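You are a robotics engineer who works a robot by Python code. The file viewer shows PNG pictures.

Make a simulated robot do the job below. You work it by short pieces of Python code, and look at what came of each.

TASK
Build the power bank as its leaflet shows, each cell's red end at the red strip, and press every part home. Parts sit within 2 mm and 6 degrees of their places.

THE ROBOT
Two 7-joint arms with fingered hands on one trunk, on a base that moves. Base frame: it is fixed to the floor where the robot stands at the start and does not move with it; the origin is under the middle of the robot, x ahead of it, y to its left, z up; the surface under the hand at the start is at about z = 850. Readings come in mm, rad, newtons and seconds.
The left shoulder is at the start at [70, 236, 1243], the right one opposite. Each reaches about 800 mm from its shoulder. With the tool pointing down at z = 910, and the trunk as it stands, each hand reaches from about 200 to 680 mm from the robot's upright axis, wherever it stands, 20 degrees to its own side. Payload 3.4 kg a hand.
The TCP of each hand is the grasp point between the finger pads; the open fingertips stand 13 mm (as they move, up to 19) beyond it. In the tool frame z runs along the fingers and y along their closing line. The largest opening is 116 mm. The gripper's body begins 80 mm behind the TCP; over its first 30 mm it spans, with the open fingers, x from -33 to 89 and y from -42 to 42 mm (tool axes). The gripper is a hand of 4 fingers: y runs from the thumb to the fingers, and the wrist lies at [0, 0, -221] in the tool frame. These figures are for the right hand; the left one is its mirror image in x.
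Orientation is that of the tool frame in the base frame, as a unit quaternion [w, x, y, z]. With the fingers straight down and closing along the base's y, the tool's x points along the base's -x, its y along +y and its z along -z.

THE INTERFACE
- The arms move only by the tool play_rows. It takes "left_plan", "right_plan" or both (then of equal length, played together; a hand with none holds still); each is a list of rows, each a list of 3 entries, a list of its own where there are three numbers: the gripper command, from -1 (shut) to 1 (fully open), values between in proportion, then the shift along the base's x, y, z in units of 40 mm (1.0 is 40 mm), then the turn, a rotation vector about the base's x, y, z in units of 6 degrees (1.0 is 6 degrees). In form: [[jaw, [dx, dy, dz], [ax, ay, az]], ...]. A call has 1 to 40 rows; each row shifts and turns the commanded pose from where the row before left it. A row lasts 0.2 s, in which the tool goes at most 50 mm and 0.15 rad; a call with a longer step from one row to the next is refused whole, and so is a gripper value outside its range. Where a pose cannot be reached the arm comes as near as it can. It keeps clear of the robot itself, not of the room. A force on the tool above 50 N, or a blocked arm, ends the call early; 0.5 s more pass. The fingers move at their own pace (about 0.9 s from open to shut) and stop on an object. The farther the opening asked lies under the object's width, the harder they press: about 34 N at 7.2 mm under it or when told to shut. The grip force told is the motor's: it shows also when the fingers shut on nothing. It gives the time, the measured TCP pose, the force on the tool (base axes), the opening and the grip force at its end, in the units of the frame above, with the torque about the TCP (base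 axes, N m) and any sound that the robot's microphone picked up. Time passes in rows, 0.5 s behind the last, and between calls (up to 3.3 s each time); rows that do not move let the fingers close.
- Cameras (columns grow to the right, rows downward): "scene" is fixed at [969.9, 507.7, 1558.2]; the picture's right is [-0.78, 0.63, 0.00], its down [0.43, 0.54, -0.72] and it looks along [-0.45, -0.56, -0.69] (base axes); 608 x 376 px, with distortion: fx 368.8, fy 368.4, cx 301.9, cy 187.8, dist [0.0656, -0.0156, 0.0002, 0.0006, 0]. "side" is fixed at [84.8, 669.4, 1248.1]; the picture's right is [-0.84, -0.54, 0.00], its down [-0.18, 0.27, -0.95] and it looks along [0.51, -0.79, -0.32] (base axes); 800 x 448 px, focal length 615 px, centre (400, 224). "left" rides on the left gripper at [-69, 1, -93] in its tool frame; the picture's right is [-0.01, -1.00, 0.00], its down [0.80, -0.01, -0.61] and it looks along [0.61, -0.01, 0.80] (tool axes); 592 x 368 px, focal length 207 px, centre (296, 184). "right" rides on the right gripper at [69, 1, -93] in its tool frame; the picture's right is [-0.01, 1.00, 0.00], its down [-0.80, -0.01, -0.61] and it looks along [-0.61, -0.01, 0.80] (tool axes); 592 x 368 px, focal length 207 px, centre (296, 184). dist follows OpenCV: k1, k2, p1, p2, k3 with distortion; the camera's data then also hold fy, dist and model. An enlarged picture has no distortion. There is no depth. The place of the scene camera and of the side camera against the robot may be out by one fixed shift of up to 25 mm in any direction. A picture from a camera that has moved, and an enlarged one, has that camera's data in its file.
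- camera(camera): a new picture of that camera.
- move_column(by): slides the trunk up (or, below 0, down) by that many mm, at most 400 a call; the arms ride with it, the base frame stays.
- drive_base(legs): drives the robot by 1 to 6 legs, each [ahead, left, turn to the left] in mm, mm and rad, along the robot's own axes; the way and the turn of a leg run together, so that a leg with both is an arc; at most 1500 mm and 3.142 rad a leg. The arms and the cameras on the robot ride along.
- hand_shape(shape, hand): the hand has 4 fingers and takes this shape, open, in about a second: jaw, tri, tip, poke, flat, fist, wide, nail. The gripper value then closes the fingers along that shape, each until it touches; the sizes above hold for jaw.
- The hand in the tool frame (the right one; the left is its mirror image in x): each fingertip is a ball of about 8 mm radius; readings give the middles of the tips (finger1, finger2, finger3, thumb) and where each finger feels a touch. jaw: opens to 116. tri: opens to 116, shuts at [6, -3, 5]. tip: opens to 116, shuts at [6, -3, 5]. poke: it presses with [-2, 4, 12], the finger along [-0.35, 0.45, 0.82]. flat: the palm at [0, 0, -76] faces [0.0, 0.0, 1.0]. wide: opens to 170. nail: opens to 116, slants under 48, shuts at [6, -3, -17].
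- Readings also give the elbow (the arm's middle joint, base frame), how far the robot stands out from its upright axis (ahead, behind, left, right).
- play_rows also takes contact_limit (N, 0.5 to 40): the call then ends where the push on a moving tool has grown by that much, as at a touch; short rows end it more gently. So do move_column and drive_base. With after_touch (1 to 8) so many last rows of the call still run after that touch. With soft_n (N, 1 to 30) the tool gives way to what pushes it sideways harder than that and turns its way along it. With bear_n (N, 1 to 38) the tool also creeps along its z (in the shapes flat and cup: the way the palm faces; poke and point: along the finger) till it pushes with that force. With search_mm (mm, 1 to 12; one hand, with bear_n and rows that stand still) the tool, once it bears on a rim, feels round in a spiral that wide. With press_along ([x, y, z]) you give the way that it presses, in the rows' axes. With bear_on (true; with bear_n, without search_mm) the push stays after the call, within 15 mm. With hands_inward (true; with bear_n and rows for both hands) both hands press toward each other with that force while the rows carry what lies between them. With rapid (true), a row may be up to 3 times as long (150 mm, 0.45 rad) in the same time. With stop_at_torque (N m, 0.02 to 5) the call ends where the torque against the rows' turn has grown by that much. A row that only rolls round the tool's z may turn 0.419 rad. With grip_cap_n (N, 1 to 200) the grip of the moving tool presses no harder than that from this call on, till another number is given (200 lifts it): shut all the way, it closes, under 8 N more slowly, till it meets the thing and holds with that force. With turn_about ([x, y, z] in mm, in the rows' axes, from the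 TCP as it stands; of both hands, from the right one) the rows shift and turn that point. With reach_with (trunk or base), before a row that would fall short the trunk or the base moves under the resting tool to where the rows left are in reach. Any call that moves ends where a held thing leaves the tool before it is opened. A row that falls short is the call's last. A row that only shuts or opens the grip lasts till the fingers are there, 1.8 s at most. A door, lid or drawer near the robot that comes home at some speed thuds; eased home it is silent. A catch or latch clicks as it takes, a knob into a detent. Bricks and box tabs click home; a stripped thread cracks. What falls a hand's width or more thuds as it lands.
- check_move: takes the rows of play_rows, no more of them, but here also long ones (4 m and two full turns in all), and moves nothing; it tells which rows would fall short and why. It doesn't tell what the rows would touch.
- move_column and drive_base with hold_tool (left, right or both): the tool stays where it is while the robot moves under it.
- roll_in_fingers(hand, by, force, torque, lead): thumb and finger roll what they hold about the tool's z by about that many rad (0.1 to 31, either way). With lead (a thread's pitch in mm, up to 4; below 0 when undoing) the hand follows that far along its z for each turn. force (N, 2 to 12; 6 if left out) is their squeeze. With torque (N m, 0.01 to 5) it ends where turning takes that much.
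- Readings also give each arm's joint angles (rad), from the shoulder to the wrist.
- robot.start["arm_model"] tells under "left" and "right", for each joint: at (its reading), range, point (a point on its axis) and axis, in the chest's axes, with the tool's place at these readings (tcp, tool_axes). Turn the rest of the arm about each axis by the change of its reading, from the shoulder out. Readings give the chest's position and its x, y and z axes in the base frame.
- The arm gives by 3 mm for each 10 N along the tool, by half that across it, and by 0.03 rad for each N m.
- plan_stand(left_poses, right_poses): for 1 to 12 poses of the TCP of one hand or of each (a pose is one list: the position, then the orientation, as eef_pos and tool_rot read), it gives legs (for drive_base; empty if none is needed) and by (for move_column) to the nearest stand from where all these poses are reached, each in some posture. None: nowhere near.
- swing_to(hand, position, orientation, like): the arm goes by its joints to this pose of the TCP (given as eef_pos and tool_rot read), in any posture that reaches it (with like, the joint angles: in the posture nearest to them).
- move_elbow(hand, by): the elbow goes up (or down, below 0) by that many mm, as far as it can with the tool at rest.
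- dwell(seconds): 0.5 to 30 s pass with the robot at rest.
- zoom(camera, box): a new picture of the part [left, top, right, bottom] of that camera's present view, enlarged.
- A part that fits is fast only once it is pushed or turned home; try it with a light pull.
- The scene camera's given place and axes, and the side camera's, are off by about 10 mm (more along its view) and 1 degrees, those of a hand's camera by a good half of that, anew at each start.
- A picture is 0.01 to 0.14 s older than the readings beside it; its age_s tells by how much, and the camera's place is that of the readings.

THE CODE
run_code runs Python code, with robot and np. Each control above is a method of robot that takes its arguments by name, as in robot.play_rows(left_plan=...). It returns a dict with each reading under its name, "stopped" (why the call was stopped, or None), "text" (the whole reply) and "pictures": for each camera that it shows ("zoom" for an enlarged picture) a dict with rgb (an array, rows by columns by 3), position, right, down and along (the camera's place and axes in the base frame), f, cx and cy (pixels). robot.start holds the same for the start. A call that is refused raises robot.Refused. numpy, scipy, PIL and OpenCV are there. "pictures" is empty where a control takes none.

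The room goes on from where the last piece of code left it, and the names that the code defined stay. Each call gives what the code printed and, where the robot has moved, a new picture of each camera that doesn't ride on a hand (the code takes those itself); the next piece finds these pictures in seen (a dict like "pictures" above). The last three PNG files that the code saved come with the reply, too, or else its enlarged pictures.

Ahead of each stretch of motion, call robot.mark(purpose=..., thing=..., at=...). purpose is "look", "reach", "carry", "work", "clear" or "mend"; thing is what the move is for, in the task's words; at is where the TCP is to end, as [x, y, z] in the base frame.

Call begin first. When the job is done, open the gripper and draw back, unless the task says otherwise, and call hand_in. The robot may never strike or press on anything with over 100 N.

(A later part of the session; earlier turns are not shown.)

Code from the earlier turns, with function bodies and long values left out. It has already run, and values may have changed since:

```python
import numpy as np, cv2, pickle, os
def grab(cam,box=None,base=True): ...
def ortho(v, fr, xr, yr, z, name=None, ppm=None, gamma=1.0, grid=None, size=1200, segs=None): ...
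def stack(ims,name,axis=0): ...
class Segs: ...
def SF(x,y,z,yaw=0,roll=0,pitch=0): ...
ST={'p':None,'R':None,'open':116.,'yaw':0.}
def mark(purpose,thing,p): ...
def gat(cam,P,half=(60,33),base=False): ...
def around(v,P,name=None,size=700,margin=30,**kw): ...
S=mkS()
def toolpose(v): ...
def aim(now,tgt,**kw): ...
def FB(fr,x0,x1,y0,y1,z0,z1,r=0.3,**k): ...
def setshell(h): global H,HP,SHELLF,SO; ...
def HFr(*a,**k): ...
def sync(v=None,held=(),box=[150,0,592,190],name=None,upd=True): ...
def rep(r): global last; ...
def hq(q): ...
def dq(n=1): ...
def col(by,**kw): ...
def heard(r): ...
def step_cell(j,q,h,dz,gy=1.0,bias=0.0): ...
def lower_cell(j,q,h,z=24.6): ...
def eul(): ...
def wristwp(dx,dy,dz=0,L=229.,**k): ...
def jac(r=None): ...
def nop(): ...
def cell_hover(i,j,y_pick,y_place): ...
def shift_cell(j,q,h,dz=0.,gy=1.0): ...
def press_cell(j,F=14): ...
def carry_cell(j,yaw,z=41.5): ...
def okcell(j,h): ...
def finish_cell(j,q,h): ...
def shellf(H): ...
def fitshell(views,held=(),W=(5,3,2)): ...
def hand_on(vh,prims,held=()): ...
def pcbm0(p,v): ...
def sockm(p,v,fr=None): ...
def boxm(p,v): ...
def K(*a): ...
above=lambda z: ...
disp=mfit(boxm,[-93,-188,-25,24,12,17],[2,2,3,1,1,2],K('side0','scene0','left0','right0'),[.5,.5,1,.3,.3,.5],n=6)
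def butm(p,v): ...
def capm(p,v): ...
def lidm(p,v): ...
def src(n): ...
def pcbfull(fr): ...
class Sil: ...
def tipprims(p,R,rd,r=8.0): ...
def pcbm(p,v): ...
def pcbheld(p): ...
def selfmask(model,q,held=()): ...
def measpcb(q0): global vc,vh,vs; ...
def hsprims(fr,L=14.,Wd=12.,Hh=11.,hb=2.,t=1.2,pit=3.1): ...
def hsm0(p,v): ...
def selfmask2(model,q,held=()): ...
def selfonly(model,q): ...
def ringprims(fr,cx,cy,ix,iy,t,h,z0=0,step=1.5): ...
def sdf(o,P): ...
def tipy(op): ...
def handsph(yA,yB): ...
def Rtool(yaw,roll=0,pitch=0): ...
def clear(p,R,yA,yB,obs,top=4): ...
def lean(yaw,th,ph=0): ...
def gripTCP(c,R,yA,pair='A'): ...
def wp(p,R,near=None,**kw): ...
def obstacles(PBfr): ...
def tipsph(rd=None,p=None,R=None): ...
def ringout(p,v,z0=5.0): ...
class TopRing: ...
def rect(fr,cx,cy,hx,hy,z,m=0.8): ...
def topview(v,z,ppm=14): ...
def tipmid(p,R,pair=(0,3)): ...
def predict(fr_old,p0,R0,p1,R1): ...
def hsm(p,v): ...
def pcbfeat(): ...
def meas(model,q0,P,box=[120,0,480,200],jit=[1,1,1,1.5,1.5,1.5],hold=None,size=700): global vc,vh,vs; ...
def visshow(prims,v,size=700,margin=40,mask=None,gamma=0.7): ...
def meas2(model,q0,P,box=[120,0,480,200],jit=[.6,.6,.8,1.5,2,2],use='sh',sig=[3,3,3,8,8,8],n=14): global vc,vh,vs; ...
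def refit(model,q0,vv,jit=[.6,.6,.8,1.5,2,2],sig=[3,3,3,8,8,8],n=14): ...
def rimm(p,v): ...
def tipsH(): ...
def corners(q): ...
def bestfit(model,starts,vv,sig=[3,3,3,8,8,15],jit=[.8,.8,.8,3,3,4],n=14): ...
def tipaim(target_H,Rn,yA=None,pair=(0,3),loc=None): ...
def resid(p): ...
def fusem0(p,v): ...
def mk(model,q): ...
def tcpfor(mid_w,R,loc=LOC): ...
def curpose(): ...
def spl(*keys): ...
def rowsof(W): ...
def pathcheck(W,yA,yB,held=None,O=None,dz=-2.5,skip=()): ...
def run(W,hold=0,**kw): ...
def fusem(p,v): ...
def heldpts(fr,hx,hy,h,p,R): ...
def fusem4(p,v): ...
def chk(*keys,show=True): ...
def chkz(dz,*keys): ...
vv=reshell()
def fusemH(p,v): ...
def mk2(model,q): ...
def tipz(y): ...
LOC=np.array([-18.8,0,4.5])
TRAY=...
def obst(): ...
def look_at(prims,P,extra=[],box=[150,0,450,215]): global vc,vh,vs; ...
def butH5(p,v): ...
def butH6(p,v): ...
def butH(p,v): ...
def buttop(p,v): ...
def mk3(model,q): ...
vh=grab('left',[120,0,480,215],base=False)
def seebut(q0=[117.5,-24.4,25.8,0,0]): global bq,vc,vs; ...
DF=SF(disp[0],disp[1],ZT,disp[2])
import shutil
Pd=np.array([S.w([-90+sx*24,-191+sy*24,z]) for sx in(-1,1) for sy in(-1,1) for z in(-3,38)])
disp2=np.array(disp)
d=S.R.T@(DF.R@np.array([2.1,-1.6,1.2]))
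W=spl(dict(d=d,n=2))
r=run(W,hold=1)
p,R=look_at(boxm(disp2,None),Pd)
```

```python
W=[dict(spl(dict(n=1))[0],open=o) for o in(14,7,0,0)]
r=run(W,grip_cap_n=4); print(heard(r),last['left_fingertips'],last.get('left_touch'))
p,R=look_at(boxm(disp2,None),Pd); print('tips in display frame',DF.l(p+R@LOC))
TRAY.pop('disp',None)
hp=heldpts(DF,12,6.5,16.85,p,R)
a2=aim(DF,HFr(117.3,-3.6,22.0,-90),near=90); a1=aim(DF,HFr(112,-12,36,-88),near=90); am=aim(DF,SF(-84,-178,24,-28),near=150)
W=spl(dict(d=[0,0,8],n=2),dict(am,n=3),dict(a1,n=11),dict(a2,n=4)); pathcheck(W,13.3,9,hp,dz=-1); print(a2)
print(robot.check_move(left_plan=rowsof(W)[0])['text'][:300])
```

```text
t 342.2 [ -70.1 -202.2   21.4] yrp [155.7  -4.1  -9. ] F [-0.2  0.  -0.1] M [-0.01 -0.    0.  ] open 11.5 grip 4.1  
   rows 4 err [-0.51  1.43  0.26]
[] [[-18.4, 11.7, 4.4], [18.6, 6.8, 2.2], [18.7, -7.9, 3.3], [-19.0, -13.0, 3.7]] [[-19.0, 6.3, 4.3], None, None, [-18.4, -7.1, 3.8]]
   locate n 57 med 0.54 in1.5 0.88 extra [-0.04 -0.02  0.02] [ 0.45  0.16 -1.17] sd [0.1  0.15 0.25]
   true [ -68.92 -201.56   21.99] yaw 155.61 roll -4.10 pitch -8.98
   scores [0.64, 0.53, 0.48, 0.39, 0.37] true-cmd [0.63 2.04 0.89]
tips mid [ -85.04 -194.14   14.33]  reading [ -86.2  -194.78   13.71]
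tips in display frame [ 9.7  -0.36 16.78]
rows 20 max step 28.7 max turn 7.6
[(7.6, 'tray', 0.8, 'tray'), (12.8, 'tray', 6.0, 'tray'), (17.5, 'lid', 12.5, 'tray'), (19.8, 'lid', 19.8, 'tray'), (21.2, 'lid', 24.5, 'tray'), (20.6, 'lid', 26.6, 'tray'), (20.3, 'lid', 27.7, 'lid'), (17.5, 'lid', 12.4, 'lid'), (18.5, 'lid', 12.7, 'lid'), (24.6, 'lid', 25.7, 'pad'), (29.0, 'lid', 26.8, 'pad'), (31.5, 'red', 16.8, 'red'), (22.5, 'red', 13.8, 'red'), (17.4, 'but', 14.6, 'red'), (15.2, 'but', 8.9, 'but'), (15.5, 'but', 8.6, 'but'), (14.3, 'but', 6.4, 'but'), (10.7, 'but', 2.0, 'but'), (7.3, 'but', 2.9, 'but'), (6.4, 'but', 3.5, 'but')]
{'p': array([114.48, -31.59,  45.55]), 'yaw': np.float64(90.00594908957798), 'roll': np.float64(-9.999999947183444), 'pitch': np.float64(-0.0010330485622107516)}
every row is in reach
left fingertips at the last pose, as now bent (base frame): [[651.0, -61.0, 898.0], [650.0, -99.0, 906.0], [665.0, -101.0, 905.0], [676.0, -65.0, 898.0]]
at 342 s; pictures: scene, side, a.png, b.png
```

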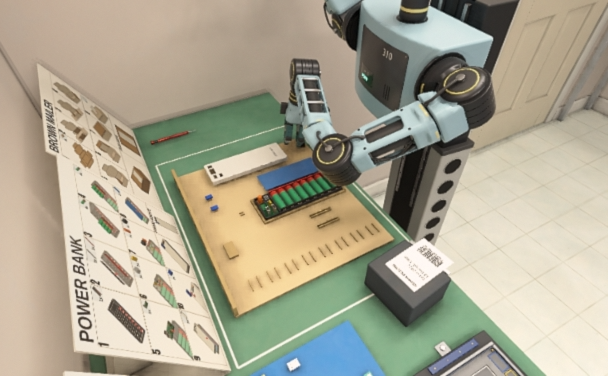

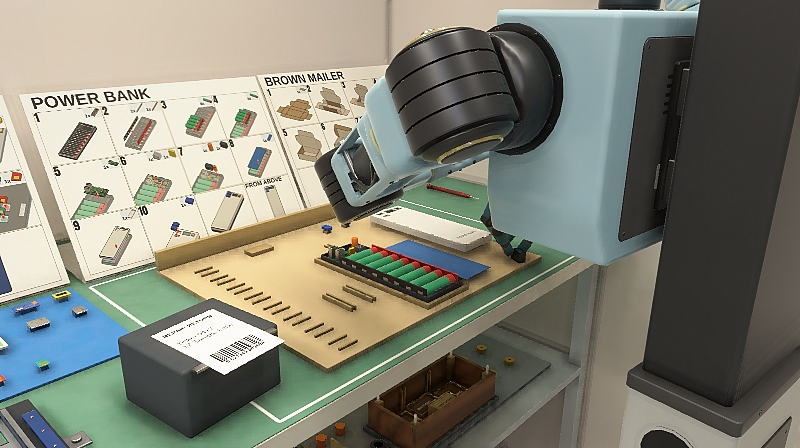

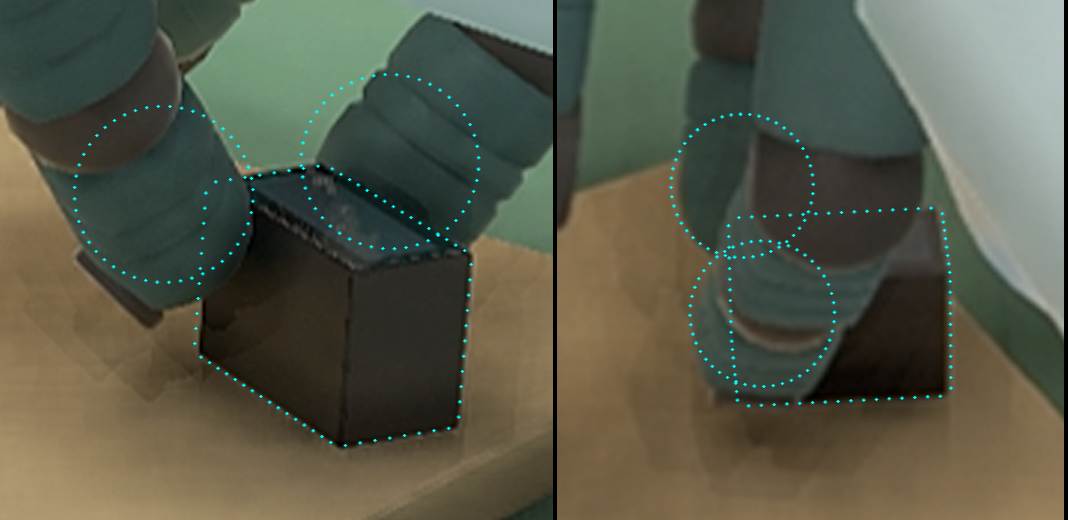

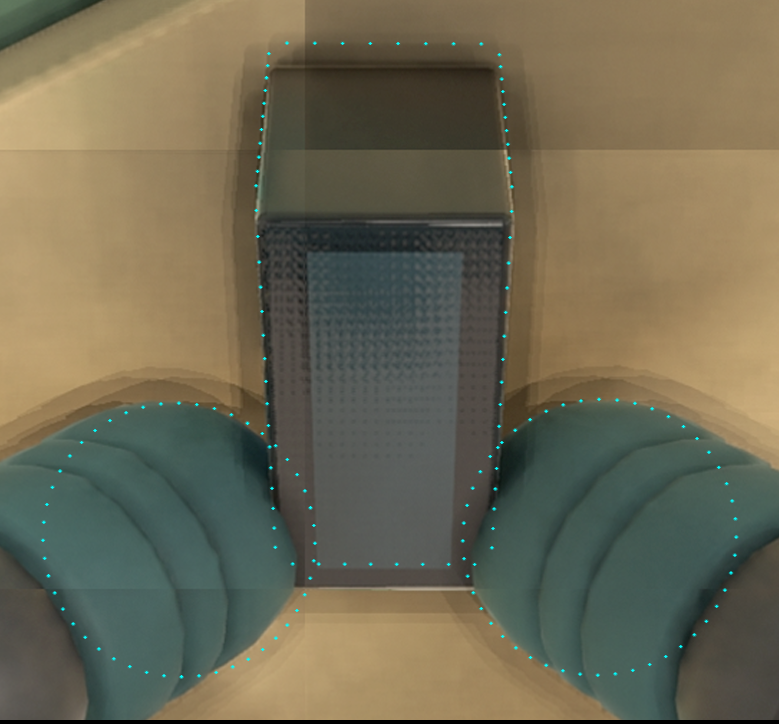

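```python
a2=aim(DF,HFr(117.3,-1.5,28.0,-90),near=90); a1=aim(DF,HFr(108,-8,37,-86),near=90)
W=spl(dict(d=[0,0,8],n=2),dict(am,n=3),dict(a1,n=11),dict(a2,n=3)); pathcheck(W,13.3,9,hp,dz=-1)
mark('carry','display',a2['p'])
r=run(W,hold=1); print(heard(r),last['left_fingertips'],last.get('left_touch'),last['left_elbow'])
def dispm(p,v): return [FB(HFr(*p[:6]),-11.95,11.95,-6.48,6.48,0,16.85,0.3,step=1.2)]
Pb=np.array([H.w([109+sx*25,sy*42,z]) for sx in(-1,1) for sy in(-1,1) for z in(-2,52)])
q=meas2(dispm,[117.3,-2,27.5,-90,0,0],Pb,box=[120,0,480,215],jit=[1.5,1.5,1.5,1.5,2,3],n=30,use='sch'); print(tipsH())
```

```text
rows 19 max step 28.4 max turn 7.0
[(7.6, 'tray', 0.8, 'tray'), (12.8, 'tray', 6.0, 'tray'), (17.5, 'lid', 12.4, 'tray'), (19.7, 'lid', 19.7, 'tray'), (21.2, 'lid', 24.5, 'tray'), (20.8, 'lid', 26.7, 'tray'), (20.6, 'lid', 28.7, 'lid'), (18.1, 'lid', 14.1, 'lid'), (19.5, 'lid', 13.4, 'lid'), (25.3, 'lid', 26.2, 'pad'), (30.6, 'lid', 27.4, 'pad'), (29.8, 'red', 16.2, 'red'), (22.1, 'red', 14.6, 'red'), (19.5, 'but', 14.9, 'red'), (16.3, 'but', 11.4, 'but'), (17.1, 'but', 9.6, 'but'), (15.6, 'but', 7.6, 'but'), (12.5, 'but', 5.6, 'but'), (11.3, 'but', 5.6, 'but')]
t 346.4 [114.7 -28.9  51.3] yrp [90.1 -9.8  0. ] F [ 0.3 -0.  -0.6] M [ 0.01  0.05 -0.02] open 11.2 grip 4.1  
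   rows 20 err [ 0.24  0.58 -0.29]
[] [[-18.4, 11.7, 4.4], [20.1, 6.6, 3.2], [18.7, -7.9, 3.3], [-19.0, -13.0, 3.7]] [[-19.3, 6.0, 4.0], None, None, [-19.5, -6.8, 4.2]] [594.4, 251.9, 1082.9]
   locate n 288 med 0.72 in1.5 0.69 extra [0.29 0.38 0.03] [-1.85  0.42 -0.89] sd [0.13 0.12 0.08]
   true [115.37 -27.23  52.75] yaw 90.28 roll -9.50 pitch -0.21
   scores [0.56, 0.52, 0.51, 0.41, 0.4, 0.39, 0.31] true-cmd [0.89 2.26 1.2 ] [ 0.5  -0.16  0.27]
score 0.68 (4 of 30) fit [115.86, -0.65, 28.9, -90.12, 0.05, -1.34] [('side', 72, 0.5), ('scene', 53, 0.52), ('left', 82, 0.75)]
score 0.71 (6 of 15) fit [115.89, -0.65, 28.88, -90.02, 0.15, -1.36] [('side', 72, 0.51), ('scene', 70, 0.37), ('left', 82, 0.72)]
[array([104. ,  -9.6,  45.3]), array([109.2, -47.4,  52.9]), array([123.7, -45.9,  52.6]), array([128.7,  -8.8,  46. ])]
at 346 s; pictures: scene, side, a.png, b.png
```

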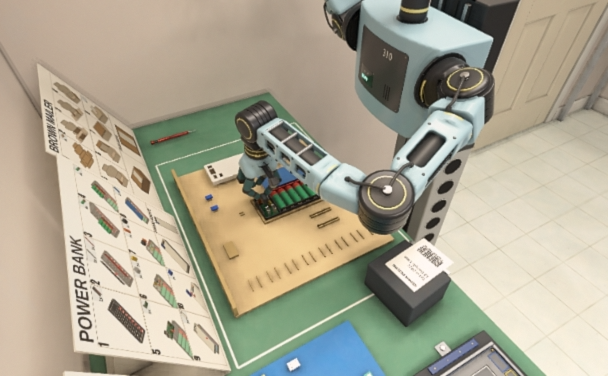

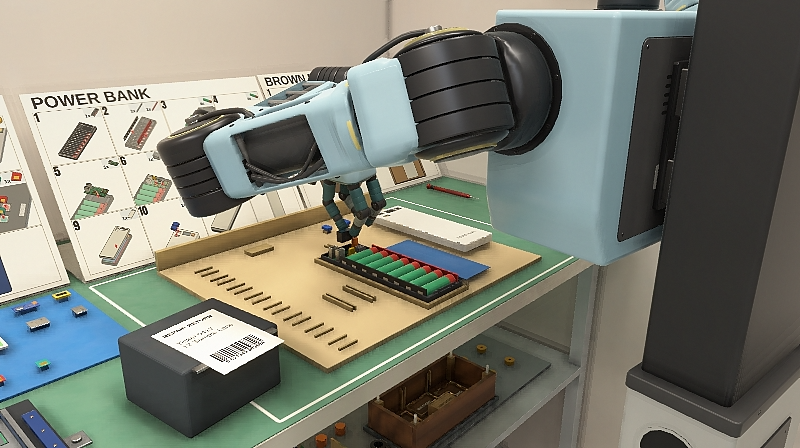

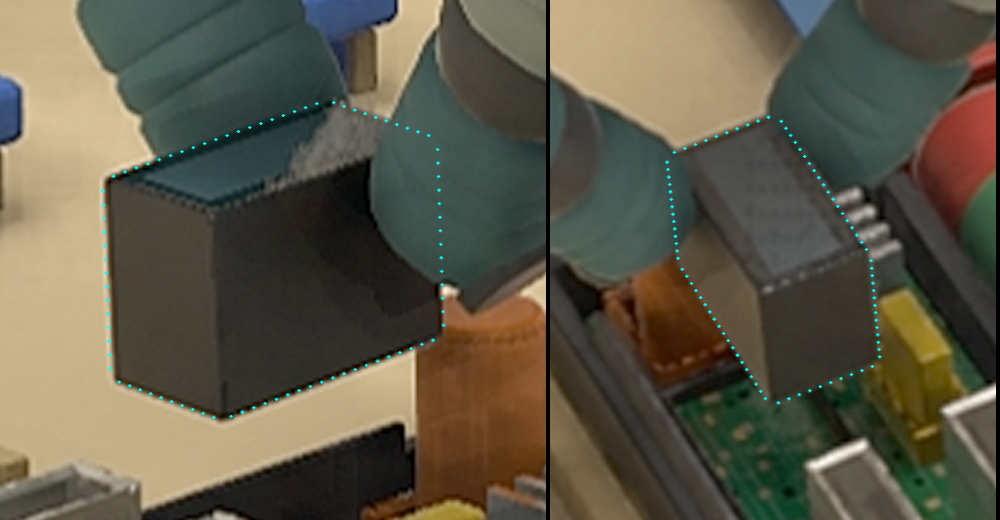

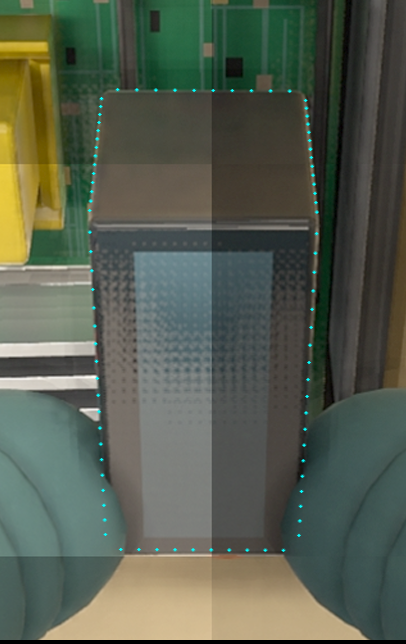

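```python
stack([ortho(vh,H,(104,131),(-20,16),8.3,ppm=22,grid=1,gamma=0.55),ortho(vv[1],H,(104,131),(-20,16),8.3,ppm=22,grid=1,gamma=0.55)],'a.png',axis=1)
```

```text
at 346 s; pictures: a.png
```

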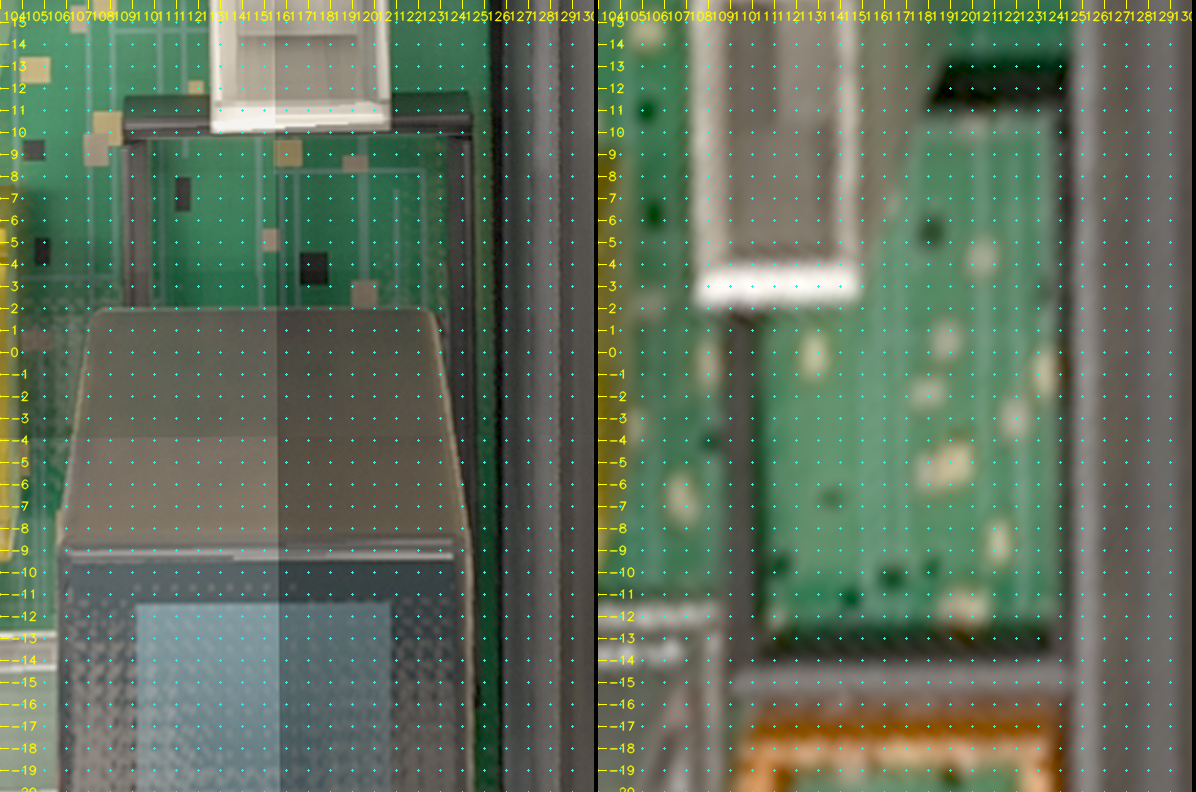

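```python
now=HFr(*q); a1=aim(now,HFr(117.45,-2.8,26.5,-90),near=90); a2=aim(now,HFr(117.45,-2.9,14.0,-90),near=90)
W=spl(dict(a1,n=2),dict(a2,n=4)); mark('carry','display',a2['p'])
r=run(W,hold=1,contact_limit=2.5); print(heard(r),last['left_fingertips'],last.get('left_touch'))
q=meas2(dispm,[117.45,-3,14,-90,0,0],Pb,box=[120,0,480,215],jit=[1,1,1,1,1,1.5],n=30,use='sch'); print(tipsH()); print(clear(*toolpose(vh),15,9,obst()))
```

```text
t 347.9 [116.  -30.7  37.2] yrp [90.1 -8.5 -0.1] F [-0.3 -0.5  0.6] M [-0.02  0.01  0.02] open 11.2 grip 4.4  
   rows 7 err [-0.07  1.55  1.17]
[] [[-18.4, 11.7, 4.4], [20.1, 6.6, 3.2], [18.7, -7.9, 3.3], [-19.0, -13.0, 3.7]] [[-19.4, 5.5, 4.2], None, None, [-19.0, -7.2, 3.7]]
   locate n 235 med 0.86 in1.5 0.77 extra [ 0.34 -0.05 -0.12] [ 0.88  0.22 -0.29] sd [0.12 0.11 0.09]
   true [117.26 -30.79  37.08] yaw 90.02 roll -8.24 pitch 0.20
   scores [0.47, 0.47, 0.45, 0.43, 0.41, 0.3, 0.28] true-cmd [1.16 1.48 1.09] [0.4  0.06 0.  ]
score 0.62 (4 of 30) fit [117.76, -3.35, 14.67, -90.04, -0.49, 1.32] [('side', 57, 0.6), ('scene', 70, 0.51), ('left', 79, 0.4)]
score 0.63 (7 of 15) fit [117.7, -3.33, 14.71, -90.39, -0.5, 1.32] [('side', 57, 0.65), ('scene', 70, 0.54), ('left', 81, 0.4)]
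[array([105.9, -13. ,  30.1]), array([111. , -50.9,  36.8]), array([125.5, -49.5,  36.5]), array([130.6, -12.3,  30.7])]
[(2.4, 'fuse', 'A+nail'), (4.6, 'hs', 'A+nail'), (6.3, 'but', 'A+tip'), (7.0, 'so14', 'A-nail')]
at 348 s; pictures: scene, side, a.png, b.png
```

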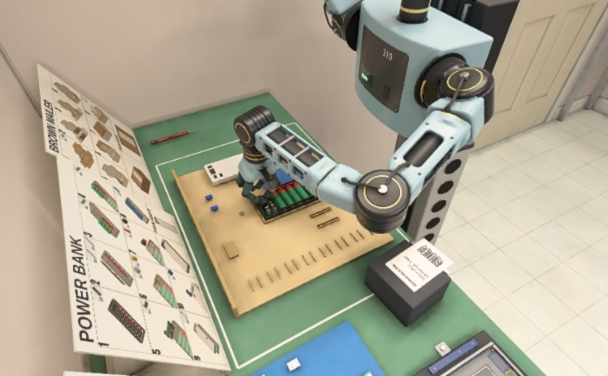

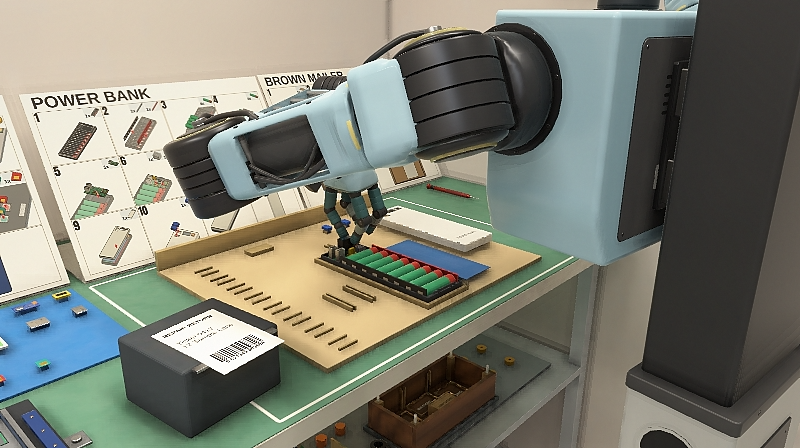

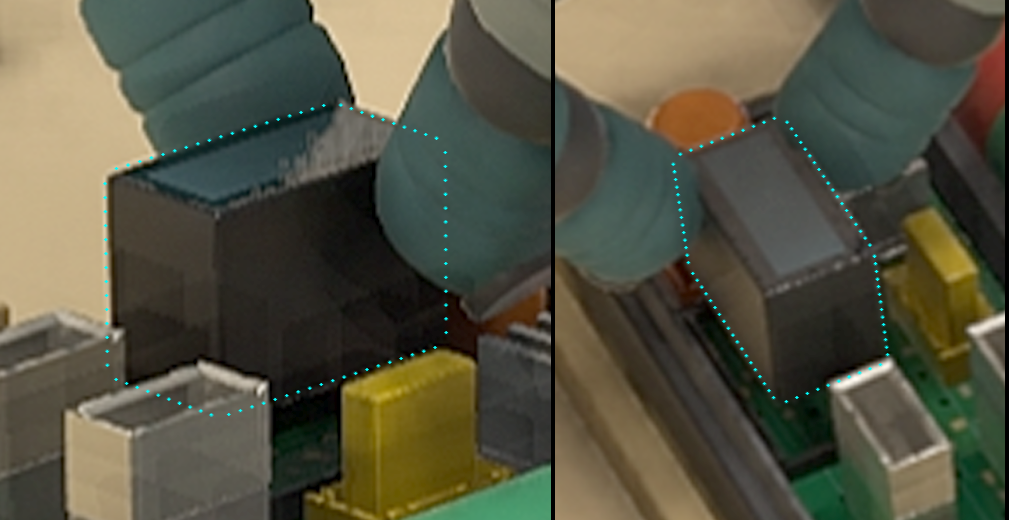

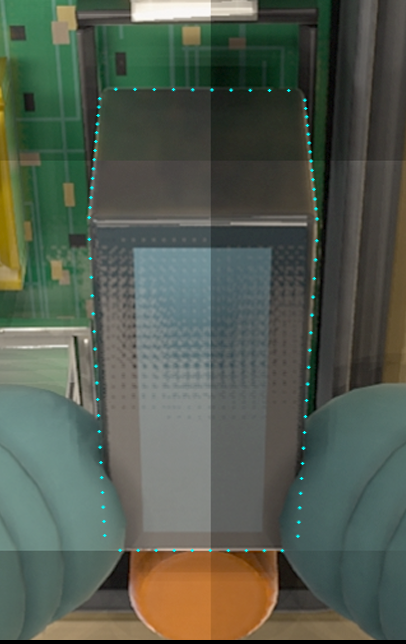

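```python
W=spl(dict(d=[-0.25,0.45,-3.5],n=2))
r=run(W,hold=1,contact_limit=2); print(heard(r),last['left_fingertips'],last.get('left_touch'))
vs=gat('side',Pb); vc=gat('scene',Pb); vh=grab('left',[120,0,480,215],base=False); vh.read=last
sync(vh,held=dispm([117.45,-3,10.8,-90,0,0],None),upd=False); print(tipsH()); print(clear(*toolpose(vh),15,9,obst()))
def disptop(p,v):
    F=HFr(*p[:6]); return [Segs(rect(F,0,0,11.85,6.38,16.8,m=1.0),step=1.0)]
q=refit(dispm,[117.45,-3,10.8,-90,0,0.3],[vs,vc,vh],jit=[.5,.5,.6,.5,.5,.7],sig=[3,3,3,1,1,1],n=24)
stack([ortho(vh,H,(106,129),(-18,14),7.8,ppm=22,grid=1,gamma=0.55),ortho(vh,H,(106,129),(-18,14),q[2],ppm=22,grid=1,gamma=0.55),ortho(vc,H,(106,129),(-18,14),q[2]+16.85,ppm=22,grid=1,gamma=0.55)],'c.png',axis=1)
```

```text
t 348.7 [116.  -31.2  33.6] yrp [90.1 -8.5 -0.1] F [-0.3  0.6 -0.4] M [0.04 0.01 0.02] open 11.3 grip 4.4  
   rows 3 err [0.16 0.59 1.07]
[] [[-18.4, 11.7, 4.4], [20.1, 6.6, 3.2], [18.7, -7.9, 3.3], [-19.0, -13.0, 3.7]] [[-18.9, 7.4, 6.0], None, None, [-19.6, -7.0, 3.9]]
   locate n 210 med 0.78 in1.5 0.73 extra [ 0.4  -0.34 -0.13] [ 0.67 -1.21  0.2 ] sd [0.09 0.12 0.07]
   true [116.51 -30.28  32.21] yaw 89.99 roll -8.16 pitch 0.37
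   scores [0.47, 0.43, 0.38, 0.37, 0.34, 0.28, 0.19] true-cmd [ 0.65  1.54 -0.28] [ 0.48  0.22 -0.03]
[array([105.1, -12.4,  25.3]), array([110.3, -50.4,  31.9]), array([124.8, -49. ,  31.5]), array([129.8, -11.7,  25.8])]
[(0.4, 'fuse', 'A+tip'), (0.4, 'hs', 'A+nail'), (2.9, 'so14', 'A-nail'), (4.5, 'so12', 'A-nail')]
score 0.58 (13 of 24) fit [117.0, -2.65, 9.72, -89.91, -0.57, 1.62] [('side', 14, 0.89), ('scene', 54, 0.62), ('left', 72, 0.37)]
score 0.59 (9 of 12) fit [117.04, -2.68, 10.02, -89.76, -0.46, 1.22] [('side', 39, 0.69), ('scene', 62, 0.75), ('left', 81, 0.44)]
at 349 s; pictures: scene, side, a.png, b.png, c.png
```

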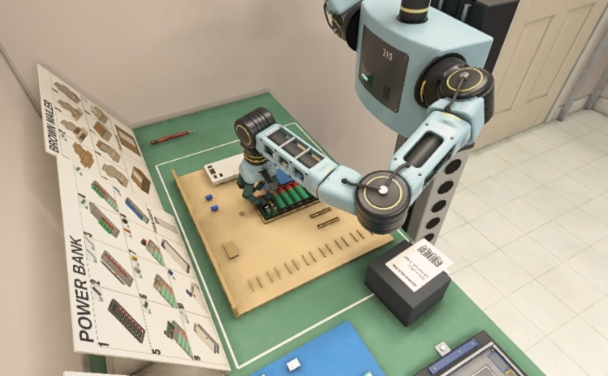

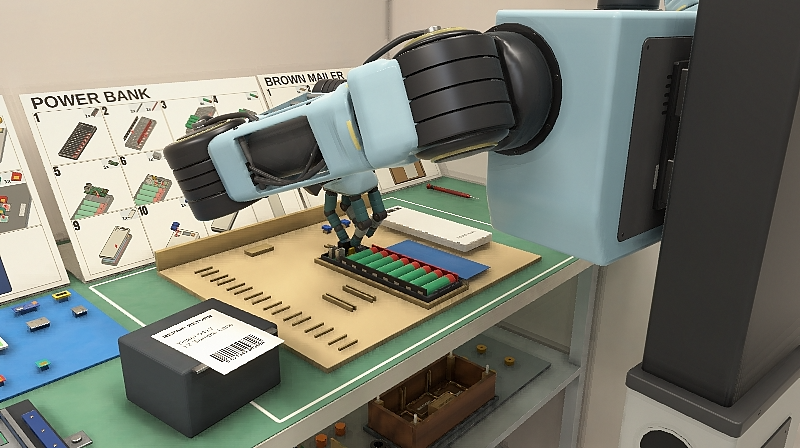

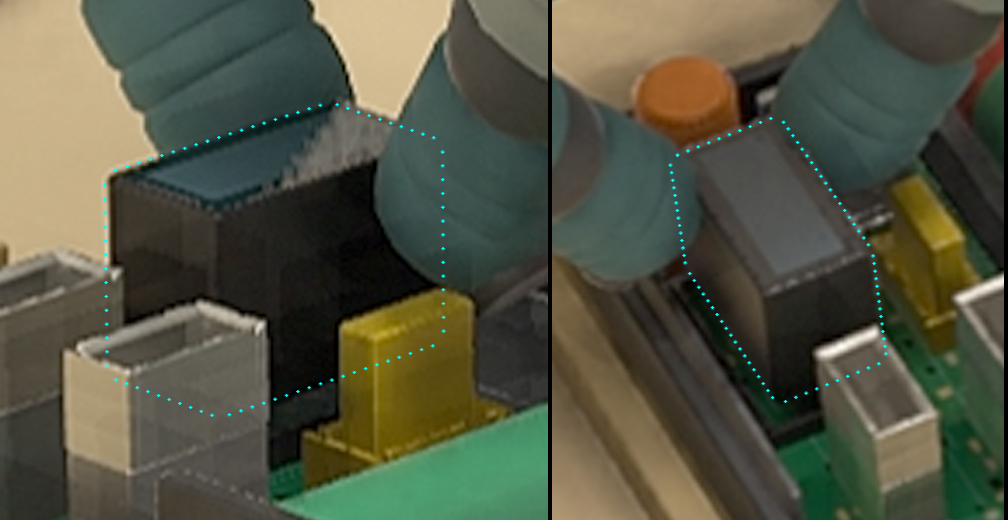

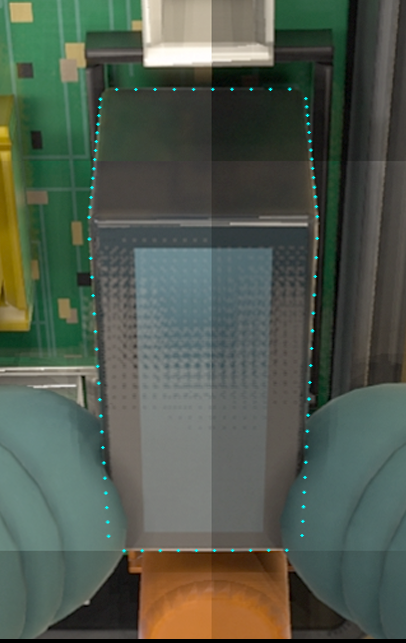

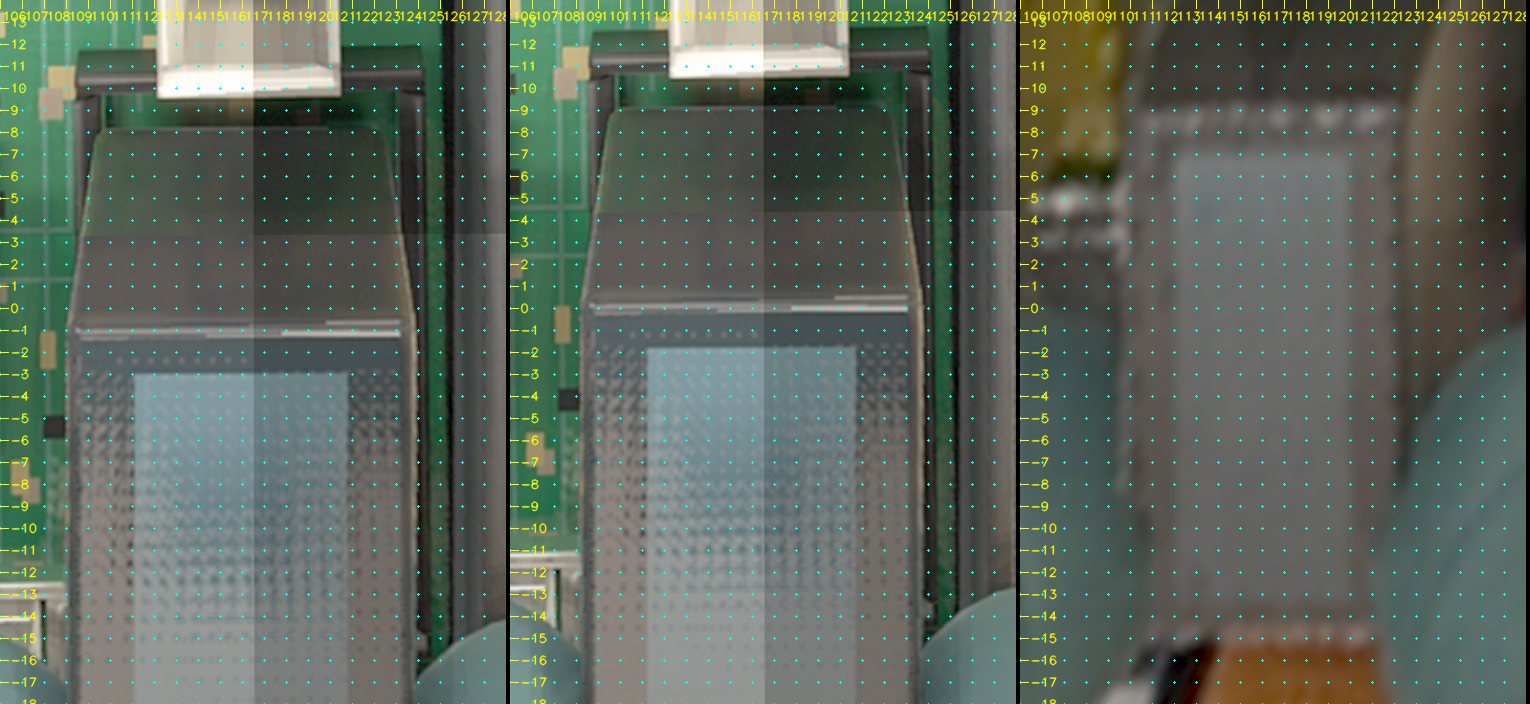

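```python
W=spl(dict(d=[0.35,0.1,0.2],n=1),dict(n=2)); W+=[dict(W[-1],open=15.2)]*2
r=run(W,hold=1); print(heard(r),last['left_fingertips'],last.get('left_touch'))
q=meas2(dispm,[117.4,-3,6,-90,0,0],Pb,box=[120,0,480,215],jit=[.5,.5,1,1,1,1],sig=[3,3,3,3,3,3],n=24,use='sch'); print(tipsH())
```

```text
t 350.7 [116.1 -31.2  33.5] yrp [90.1 -8.5 -0.1] F [ 0.1 -0.1  0.6] M [ 0.01  0.01 -0.03] open 14.0 grip 0.1  
   rows 6 err [-0.09  0.51  0.77]
[] [[-19.6, 13.6, 3.5], [19.0, 8.8, 3.0], [18.7, -9.9, 3.1], [-19.0, -14.2, 4.1]] [[-17.4, 13.7, 12.6], None, None, None]
   locate n 213 med 0.98 in1.5 0.66 extra [ 0.41 -0.28 -0.11] [ 0.56 -1.21 -0.01] sd [0.11 0.15 0.08]
   true [116.62 -30.16  32.19] yaw 90.01 roll -8.12 pitch 0.30
   scores [0.43, 0.41, 0.35, 0.32, 0.32, 0.27, 0.26] true-cmd [ 0.42  1.56 -0.49] [ 0.52  0.16 -0.01]
score 0.48 (5 of 24) fit [117.76, -2.94, 3.86, -90.25, 1.82, 0.81] [('side', 9, 0.57), ('scene', 30, 0.89), ('left', 64, 0.52)]
score 0.46 (2 of 12) fit [117.75, -3.2, 1.98, -89.72, 1.42, 2.12] [('side', 10, 1.37), ('scene', 28, 0.57), ('left', 64, 0.64)]
[array([103.4, -11. ,  26. ]), array([108.2, -49.1,  32. ]), array([126.9, -48.9,  31.7]), array([131.2, -11.7,  25.4])]
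at 351 s; pictures: scene, side, a.png, b.png
```

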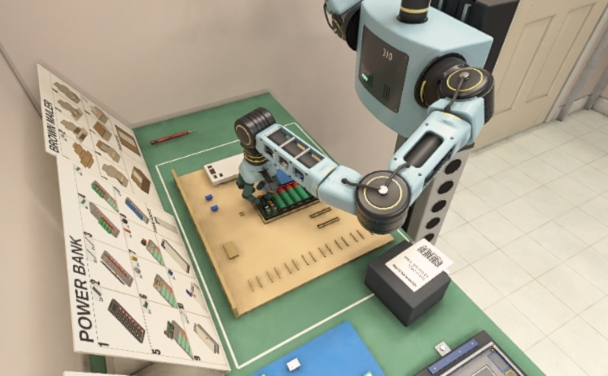

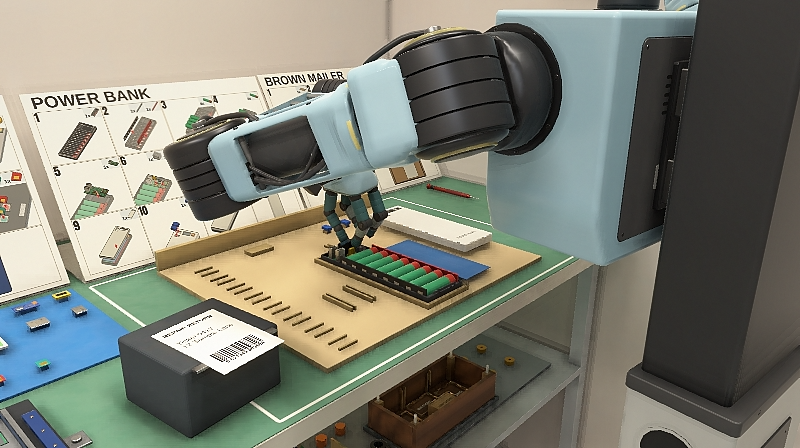

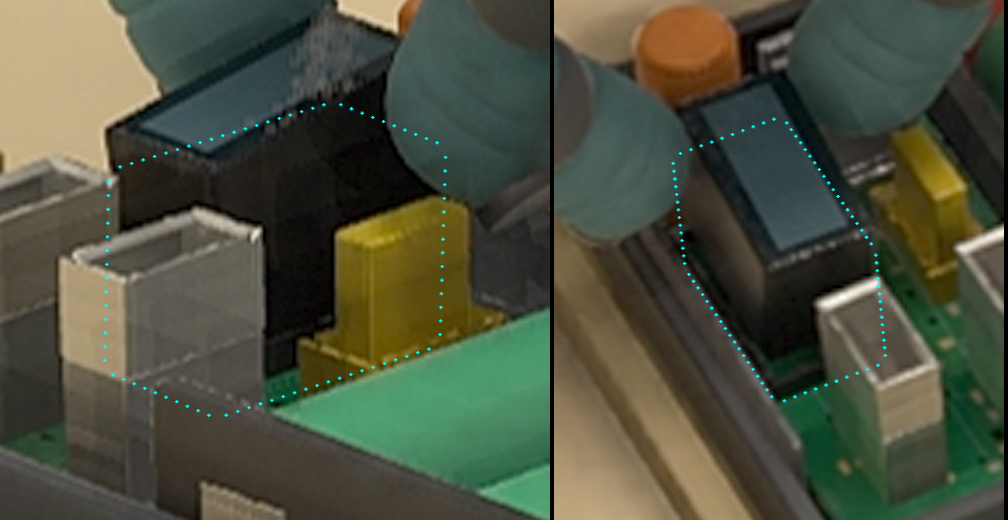

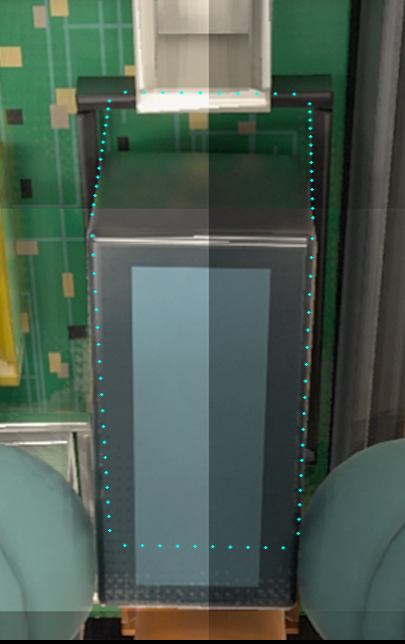

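```python
q=bestfit(dispm,[[117.3,-5,8,-90,0,-10],[117.3,-5.5,7.5,-90,0,-8],[117.3,-5,8,-90,0,-13]],[vs,vc,vh],jit=[.4,.8,.6,1,1,2])
F=HFr(*q); print(np.round([H.l(F.w([a*12,0,z])) for a in(-1,1) for z in(0,16.85)],1))
```

```text
score 0.67 (5 of 14) fit [117.12, -5.29, 8.2, -90.74, -0.04, -8.21] [('side', 39, 0.69), ('scene', 60, 0.25), ('left', 85, 0.31)]
score 0.66 (3 of 14) fit [117.19, -5.36, 8.17, -90.7, 0.17, -9.36] [('side', 37, 0.25), ('scene', 60, 0.24), ('left', 86, 0.51)]
score 0.69 (1 of 14) fit [117.13, -5.35, 8.18, -90.74, -0.06, -9.42] [('side', 34, 0.23), ('scene', 58, 0.24), ('left', 86, 0.46)]
score 0.67 (11 of 14) fit [117.12, -5.29, 8.2, -90.74, -0.06, -8.24] [('side', 39, 0.69), ('scene', 60, 0.24), ('left', 85, 0.3)]
score 0.67 (7 of 7) fit [117.12, -5.29, 8.2, -90.74, -0.07, -8.22] [('side', 39, 0.66), ('scene', 60, 0.24), ('left', 85, 0.34)]
[[117.3   6.6   6.5]
 [117.3   9.   23.2]
 [117.  -17.2   9.9]
 [117.  -14.8  26.6]]
at 351 s; pictures: a.png, b.png
```

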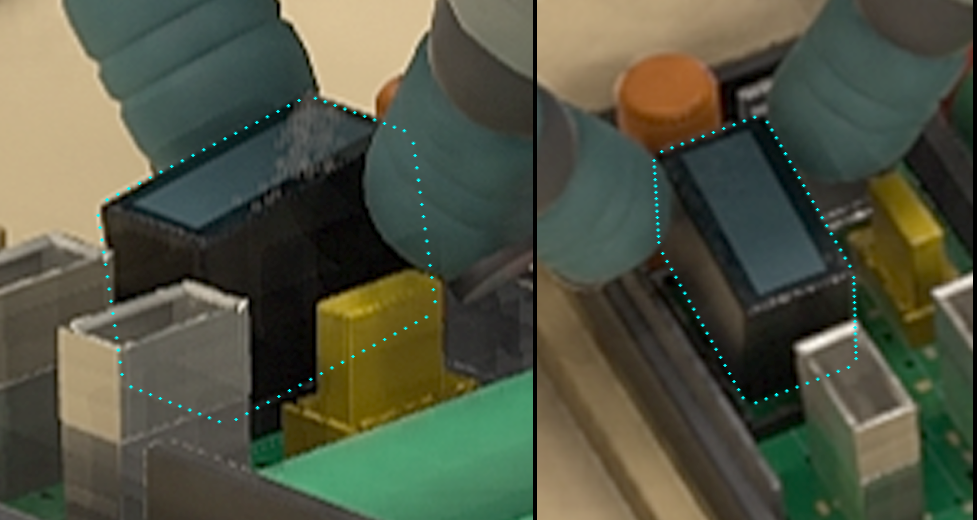

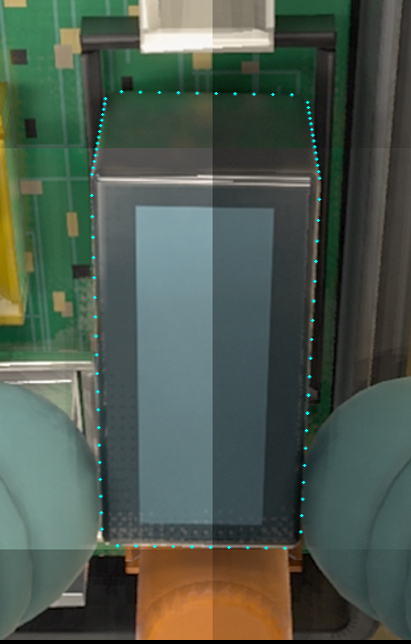

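```python
O=obst(); pt,Rt=toolpose(vh); mid=pt+Rt@np.array([-19,0,4.0]); print(H.l(mid))
def tipz(y): return 4.0
for th in(8.2,14,20):
    for dy in(0,1.8,2.4):
        for dz in(0.4,1.2):
            R=lean(90,th); m=mid+S.R@np.array([0,dy,dz]); P=m-R@np.array([-19,0,4.0])
            print(th,dy,dz,clear(P,R,13,8,O,2),clear(P,R,16,10,O,2))
Pn=np.array([H.w([x,y,z]) for x in(95,112) for y in(-22,0) for z in(14,28)])
stack([around(vs,Pn,size=700,margin=0,gamma=.55),around(vc,Pn,size=700,margin=0,gamma=.55)],'a.png',axis=1)
```

```text
[116.95 -11.66  25.55]
8.2 0 0.4 [(1.0, 'fuse', 'A+nail'), (1.2, 'hs', 'A+nail')] [(0.9, 'fuse', 'A+tip'), (1.2, 'hs', 'A+nail')]
8.2 0 1.2 [(1.0, 'fuse', 'A+nail'), (1.9, 'hs', 'A+nail')] [(1.1, 'fuse', 'A+nail'), (2.0, 'hs', 'A+nail')]
8.2 1.8 0.4 [(-0.7, 'fuse', 'A+nail'), (1.2, 'hs', 'A+nail')] [(-0.6, 'fuse', 'A+nail'), (1.2, 'hs', 'A+nail')]
8.2 1.8 1.2 [(-0.7, 'fuse', 'A+nail'), (2.0, 'hs', 'A+nail')] [(-0.6, 'fuse', 'A+nail'), (2.0, 'hs', 'A+nail')]
8.2 2.4 0.4 [(-1.3, 'fuse', 'A+nail'), (1.2, 'hs', 'A+nail')] [(-1.2, 'fuse', 'A+nail'), (1.2, 'hs', 'A+nail')]
8.2 2.4 1.2 [(-1.3, 'fuse', 'A+nail'), (2.0, 'hs', 'A+nail')] [(-1.2, 'fuse', 'A+nail'), (2.0, 'hs', 'A+nail')]
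14 0 0.4 [(0.9, 'hs', 'A+nail'), (1.1, 'fuse', 'A+tip')] [(0.9, 'fuse', 'A+tip'), (1.0, 'hs', 'A+nail')]
14 0 1.2 [(1.6, 'hs', 'A+nail'), (1.7, 'fuse', 'A+tip')] [(1.5, 'fuse', 'A+tip'), (1.7, 'hs', 'A+nail')]
14 1.8 0.4 [(-0.0, 'fuse', 'A+nail'), (1.9, 'hs', 'A+nail')] [(-0.1, 'fuse', 'A+tip'), (1.9, 'hs', 'A+nail')]
14 1.8 1.2 [(-0.0, 'fuse', 'A+nail'), (2.7, 'hs', 'A+nail')] [(0.2, 'fuse', 'A+nail'), (2.7, 'hs', 'A+nail')]
14 2.4 0.4 [(-0.5, 'fuse', 'A+nail'), (1.9, 'hs', 'A+nail')] [(-0.4, 'fuse', 'A+tip'), (1.9, 'hs', 'A+nail')]
14 2.4 1.2 [(-0.5, 'fuse', 'A+nail'), (2.7, 'hs', 'A+nail')] [(-0.4, 'fuse', 'A+nail'), (2.7, 'hs', 'A+nail')]
20 0 0.4 [(1.0, 'hs', 'A+nail'), (1.1, 'fuse', 'A+tip')] [(0.9, 'fuse', 'A+tip'), (1.0, 'hs', 'A+nail')]
20 0 1.2 [(1.7, 'fuse', 'A+tip'), (1.8, 'hs', 'A+nail')] [(1.5, 'fuse', 'A+tip'), (1.8, 'hs', 'A+nail')]
20 1.8 0.4 [(0.1, 'fuse', 'A+tip'), (1.7, 'hs', 'A+nail')] [(-0.1, 'fuse', 'A+tip'), (1.8, 'hs', 'A+nail')]
20 1.8 1.2 [(0.8, 'fuse', 'A+nail'), (2.4, 'hs', 'A+nail')] [(0.6, 'fuse', 'A+tip'), (2.4, 'hs', 'A+nail')]
20 2.4 0.4 [(-0.2, 'fuse', 'A+tip'), (1.9, 'so14', 'A-nail')] [(-0.4, 'fuse', 'A+tip'), (2.3, 'hs', 'A+nail')]
20 2.4 1.2 [(0.2, 'fuse', 'A+nail'), (2.6, 'so14', 'A-nail')] [(0.4, 'fuse', 'A+tip'), (2.8, 'hs', 'A+nail')]
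at 351 s; pictures: a.png
```

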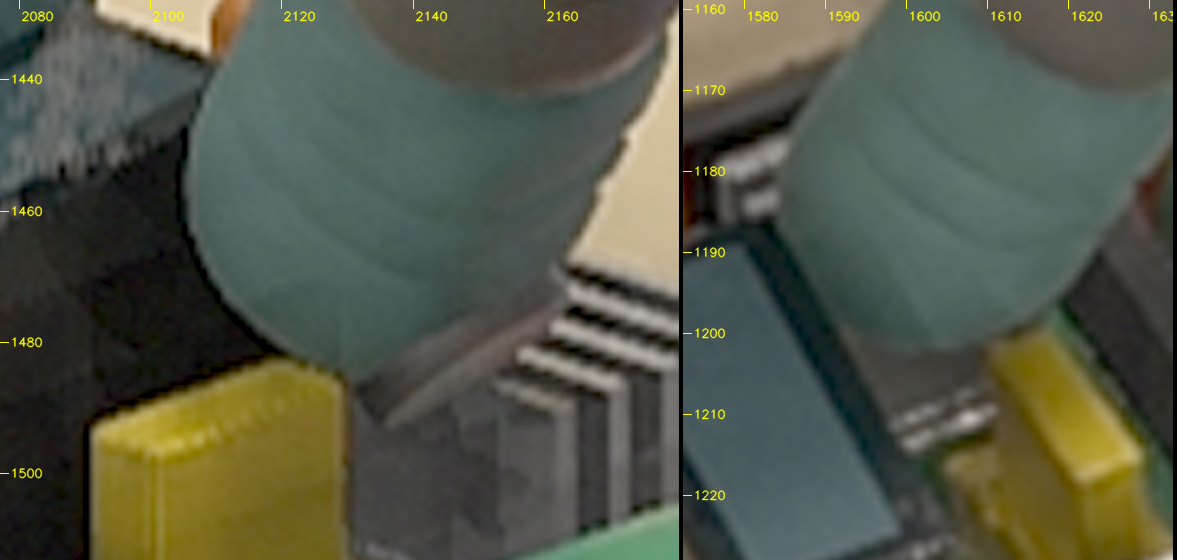

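```python
R0_=lean(90,0.5); mcur=ST['p']+ST['R']@np.array([-19,0,4.0])
def cmd_for(dmid,Rn): return mcur+S.R@np.array(dmid)-Rn@np.array([-19,0,4.0])
W=[dict(spl(dict(d=[0,-0.3,0.4],n=1))[0],open=19)]
ST_bak=dict(ST)
W2=spl(dict(d=[0,-0.3,0.4],n=1),dict(d=[0,0,4],n=2),dict(wp(cmd_for([0.3,1.2,13],R0_),R0_),n=3))
W=[dict(w,open=19) for w in W2]+[dict(W2[-1],open=o) for o in(8,0,0)]
mark('mend','display',W[-1]['p'])
r=run(W,grip_cap_n=12); print(heard(r),last['left_fingertips'],last.get('left_touch'))
vs=gat('side',Pb); vc=gat('scene',Pb); vh=grab('left',[120,0,480,215],base=False); vh.read=last
sync(vh,held=dispm([117.2,-5.3,7,-90,0,-3],None),upd=False); print(tipsH())
def dcorn(q): F=HFr(*q); print(np.round([H.l(F.w([a*12,0,z])) for a in(-1,1) for z in(0,16.85)],1))
q=bestfit(dispm,[[117.2,-5.3,7.2,-90,0,-3],[117.2,-5.3,8,-90,0,-7],[117.3,-3,6.5,-90,0,0]],[vs,vc,vh],jit=[.4,.6,.5,1,1,1.5]); dcorn(q)
```

```text
t 354.4 [116.3 -30.9  43.1] yrp [90.1 -0.5 -0. ] F [-0.3  0.1 -0.1] M [0.02 0.02 0.  ] open 0.0 grip 12.1  
   rows 9 err [-0.22  0.41  0.01]
[] [[-18.7, 4.7, 4.8], [19.0, 5.4, 3.9], [19.8, -6.0, 4.3], [-19.2, -5.3, 3.7]] None
   locate n 263 med 0.58 in1.5 0.79 extra [0.18 0.25 0.33] [-0.69 -0.24 -0.92] sd [0.13 0.13 0.09]
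   true [116.8  -29.98  43.37] yaw 90.02 roll -0.34 pitch -0.51
   scores [0.58, 0.52, 0.51, 0.45, 0.42, 0.38, 0.3] true-cmd [0.31 1.32 0.32] [ 0.16 -0.51  0.02]
[array([112.5, -11.1,  38.4]), array([111.8, -48.7,  39.5]), array([123.2, -49.5,  39.2]), array([122.5, -10.5,  39.6])]
score 0.57 (5 of 14) fit [117.79, -4.7, 7.29, -91.16, 1.21, -3.83] [('side', 50, 0.61), ('scene', 64, 0.58), ('left', 66, 0.42)]
score 0.56 (6 of 14) fit [117.69, -4.64, 6.67, -90.89, -0.29, -0.93] [('side', 27, 0.43), ('scene', 53, 1.04), ('left', 57, 0.43)]
score 0.61 (3 of 14) fit [118.85, -5.73, 6.97, -90.88, 3.88, -4.74] [('side', 43, 0.15), ('scene', 41, 1.2), ('left', 41, 0.2)]
score 0.58 (3 of 14) fit [117.74, -4.7, 7.31, -91.29, 1.13, -3.81] [('side', 50, 0.6), ('scene', 63, 0.55), ('left', 66, 0.52)]
score 0.59 (1 of 7) fit [117.74, -4.7, 7.31, -91.29, 1.12, -3.84] [('side', 50, 0.63), ('scene', 63, 0.58), ('left', 66, 0.51)]
[[118.    7.3   6.5]
 [117.7   8.4  23.3]
 [117.5 -16.7   8.1]
 [117.2 -15.5  24.9]]
at 354 s; pictures: scene, side, a.png, b.png
```

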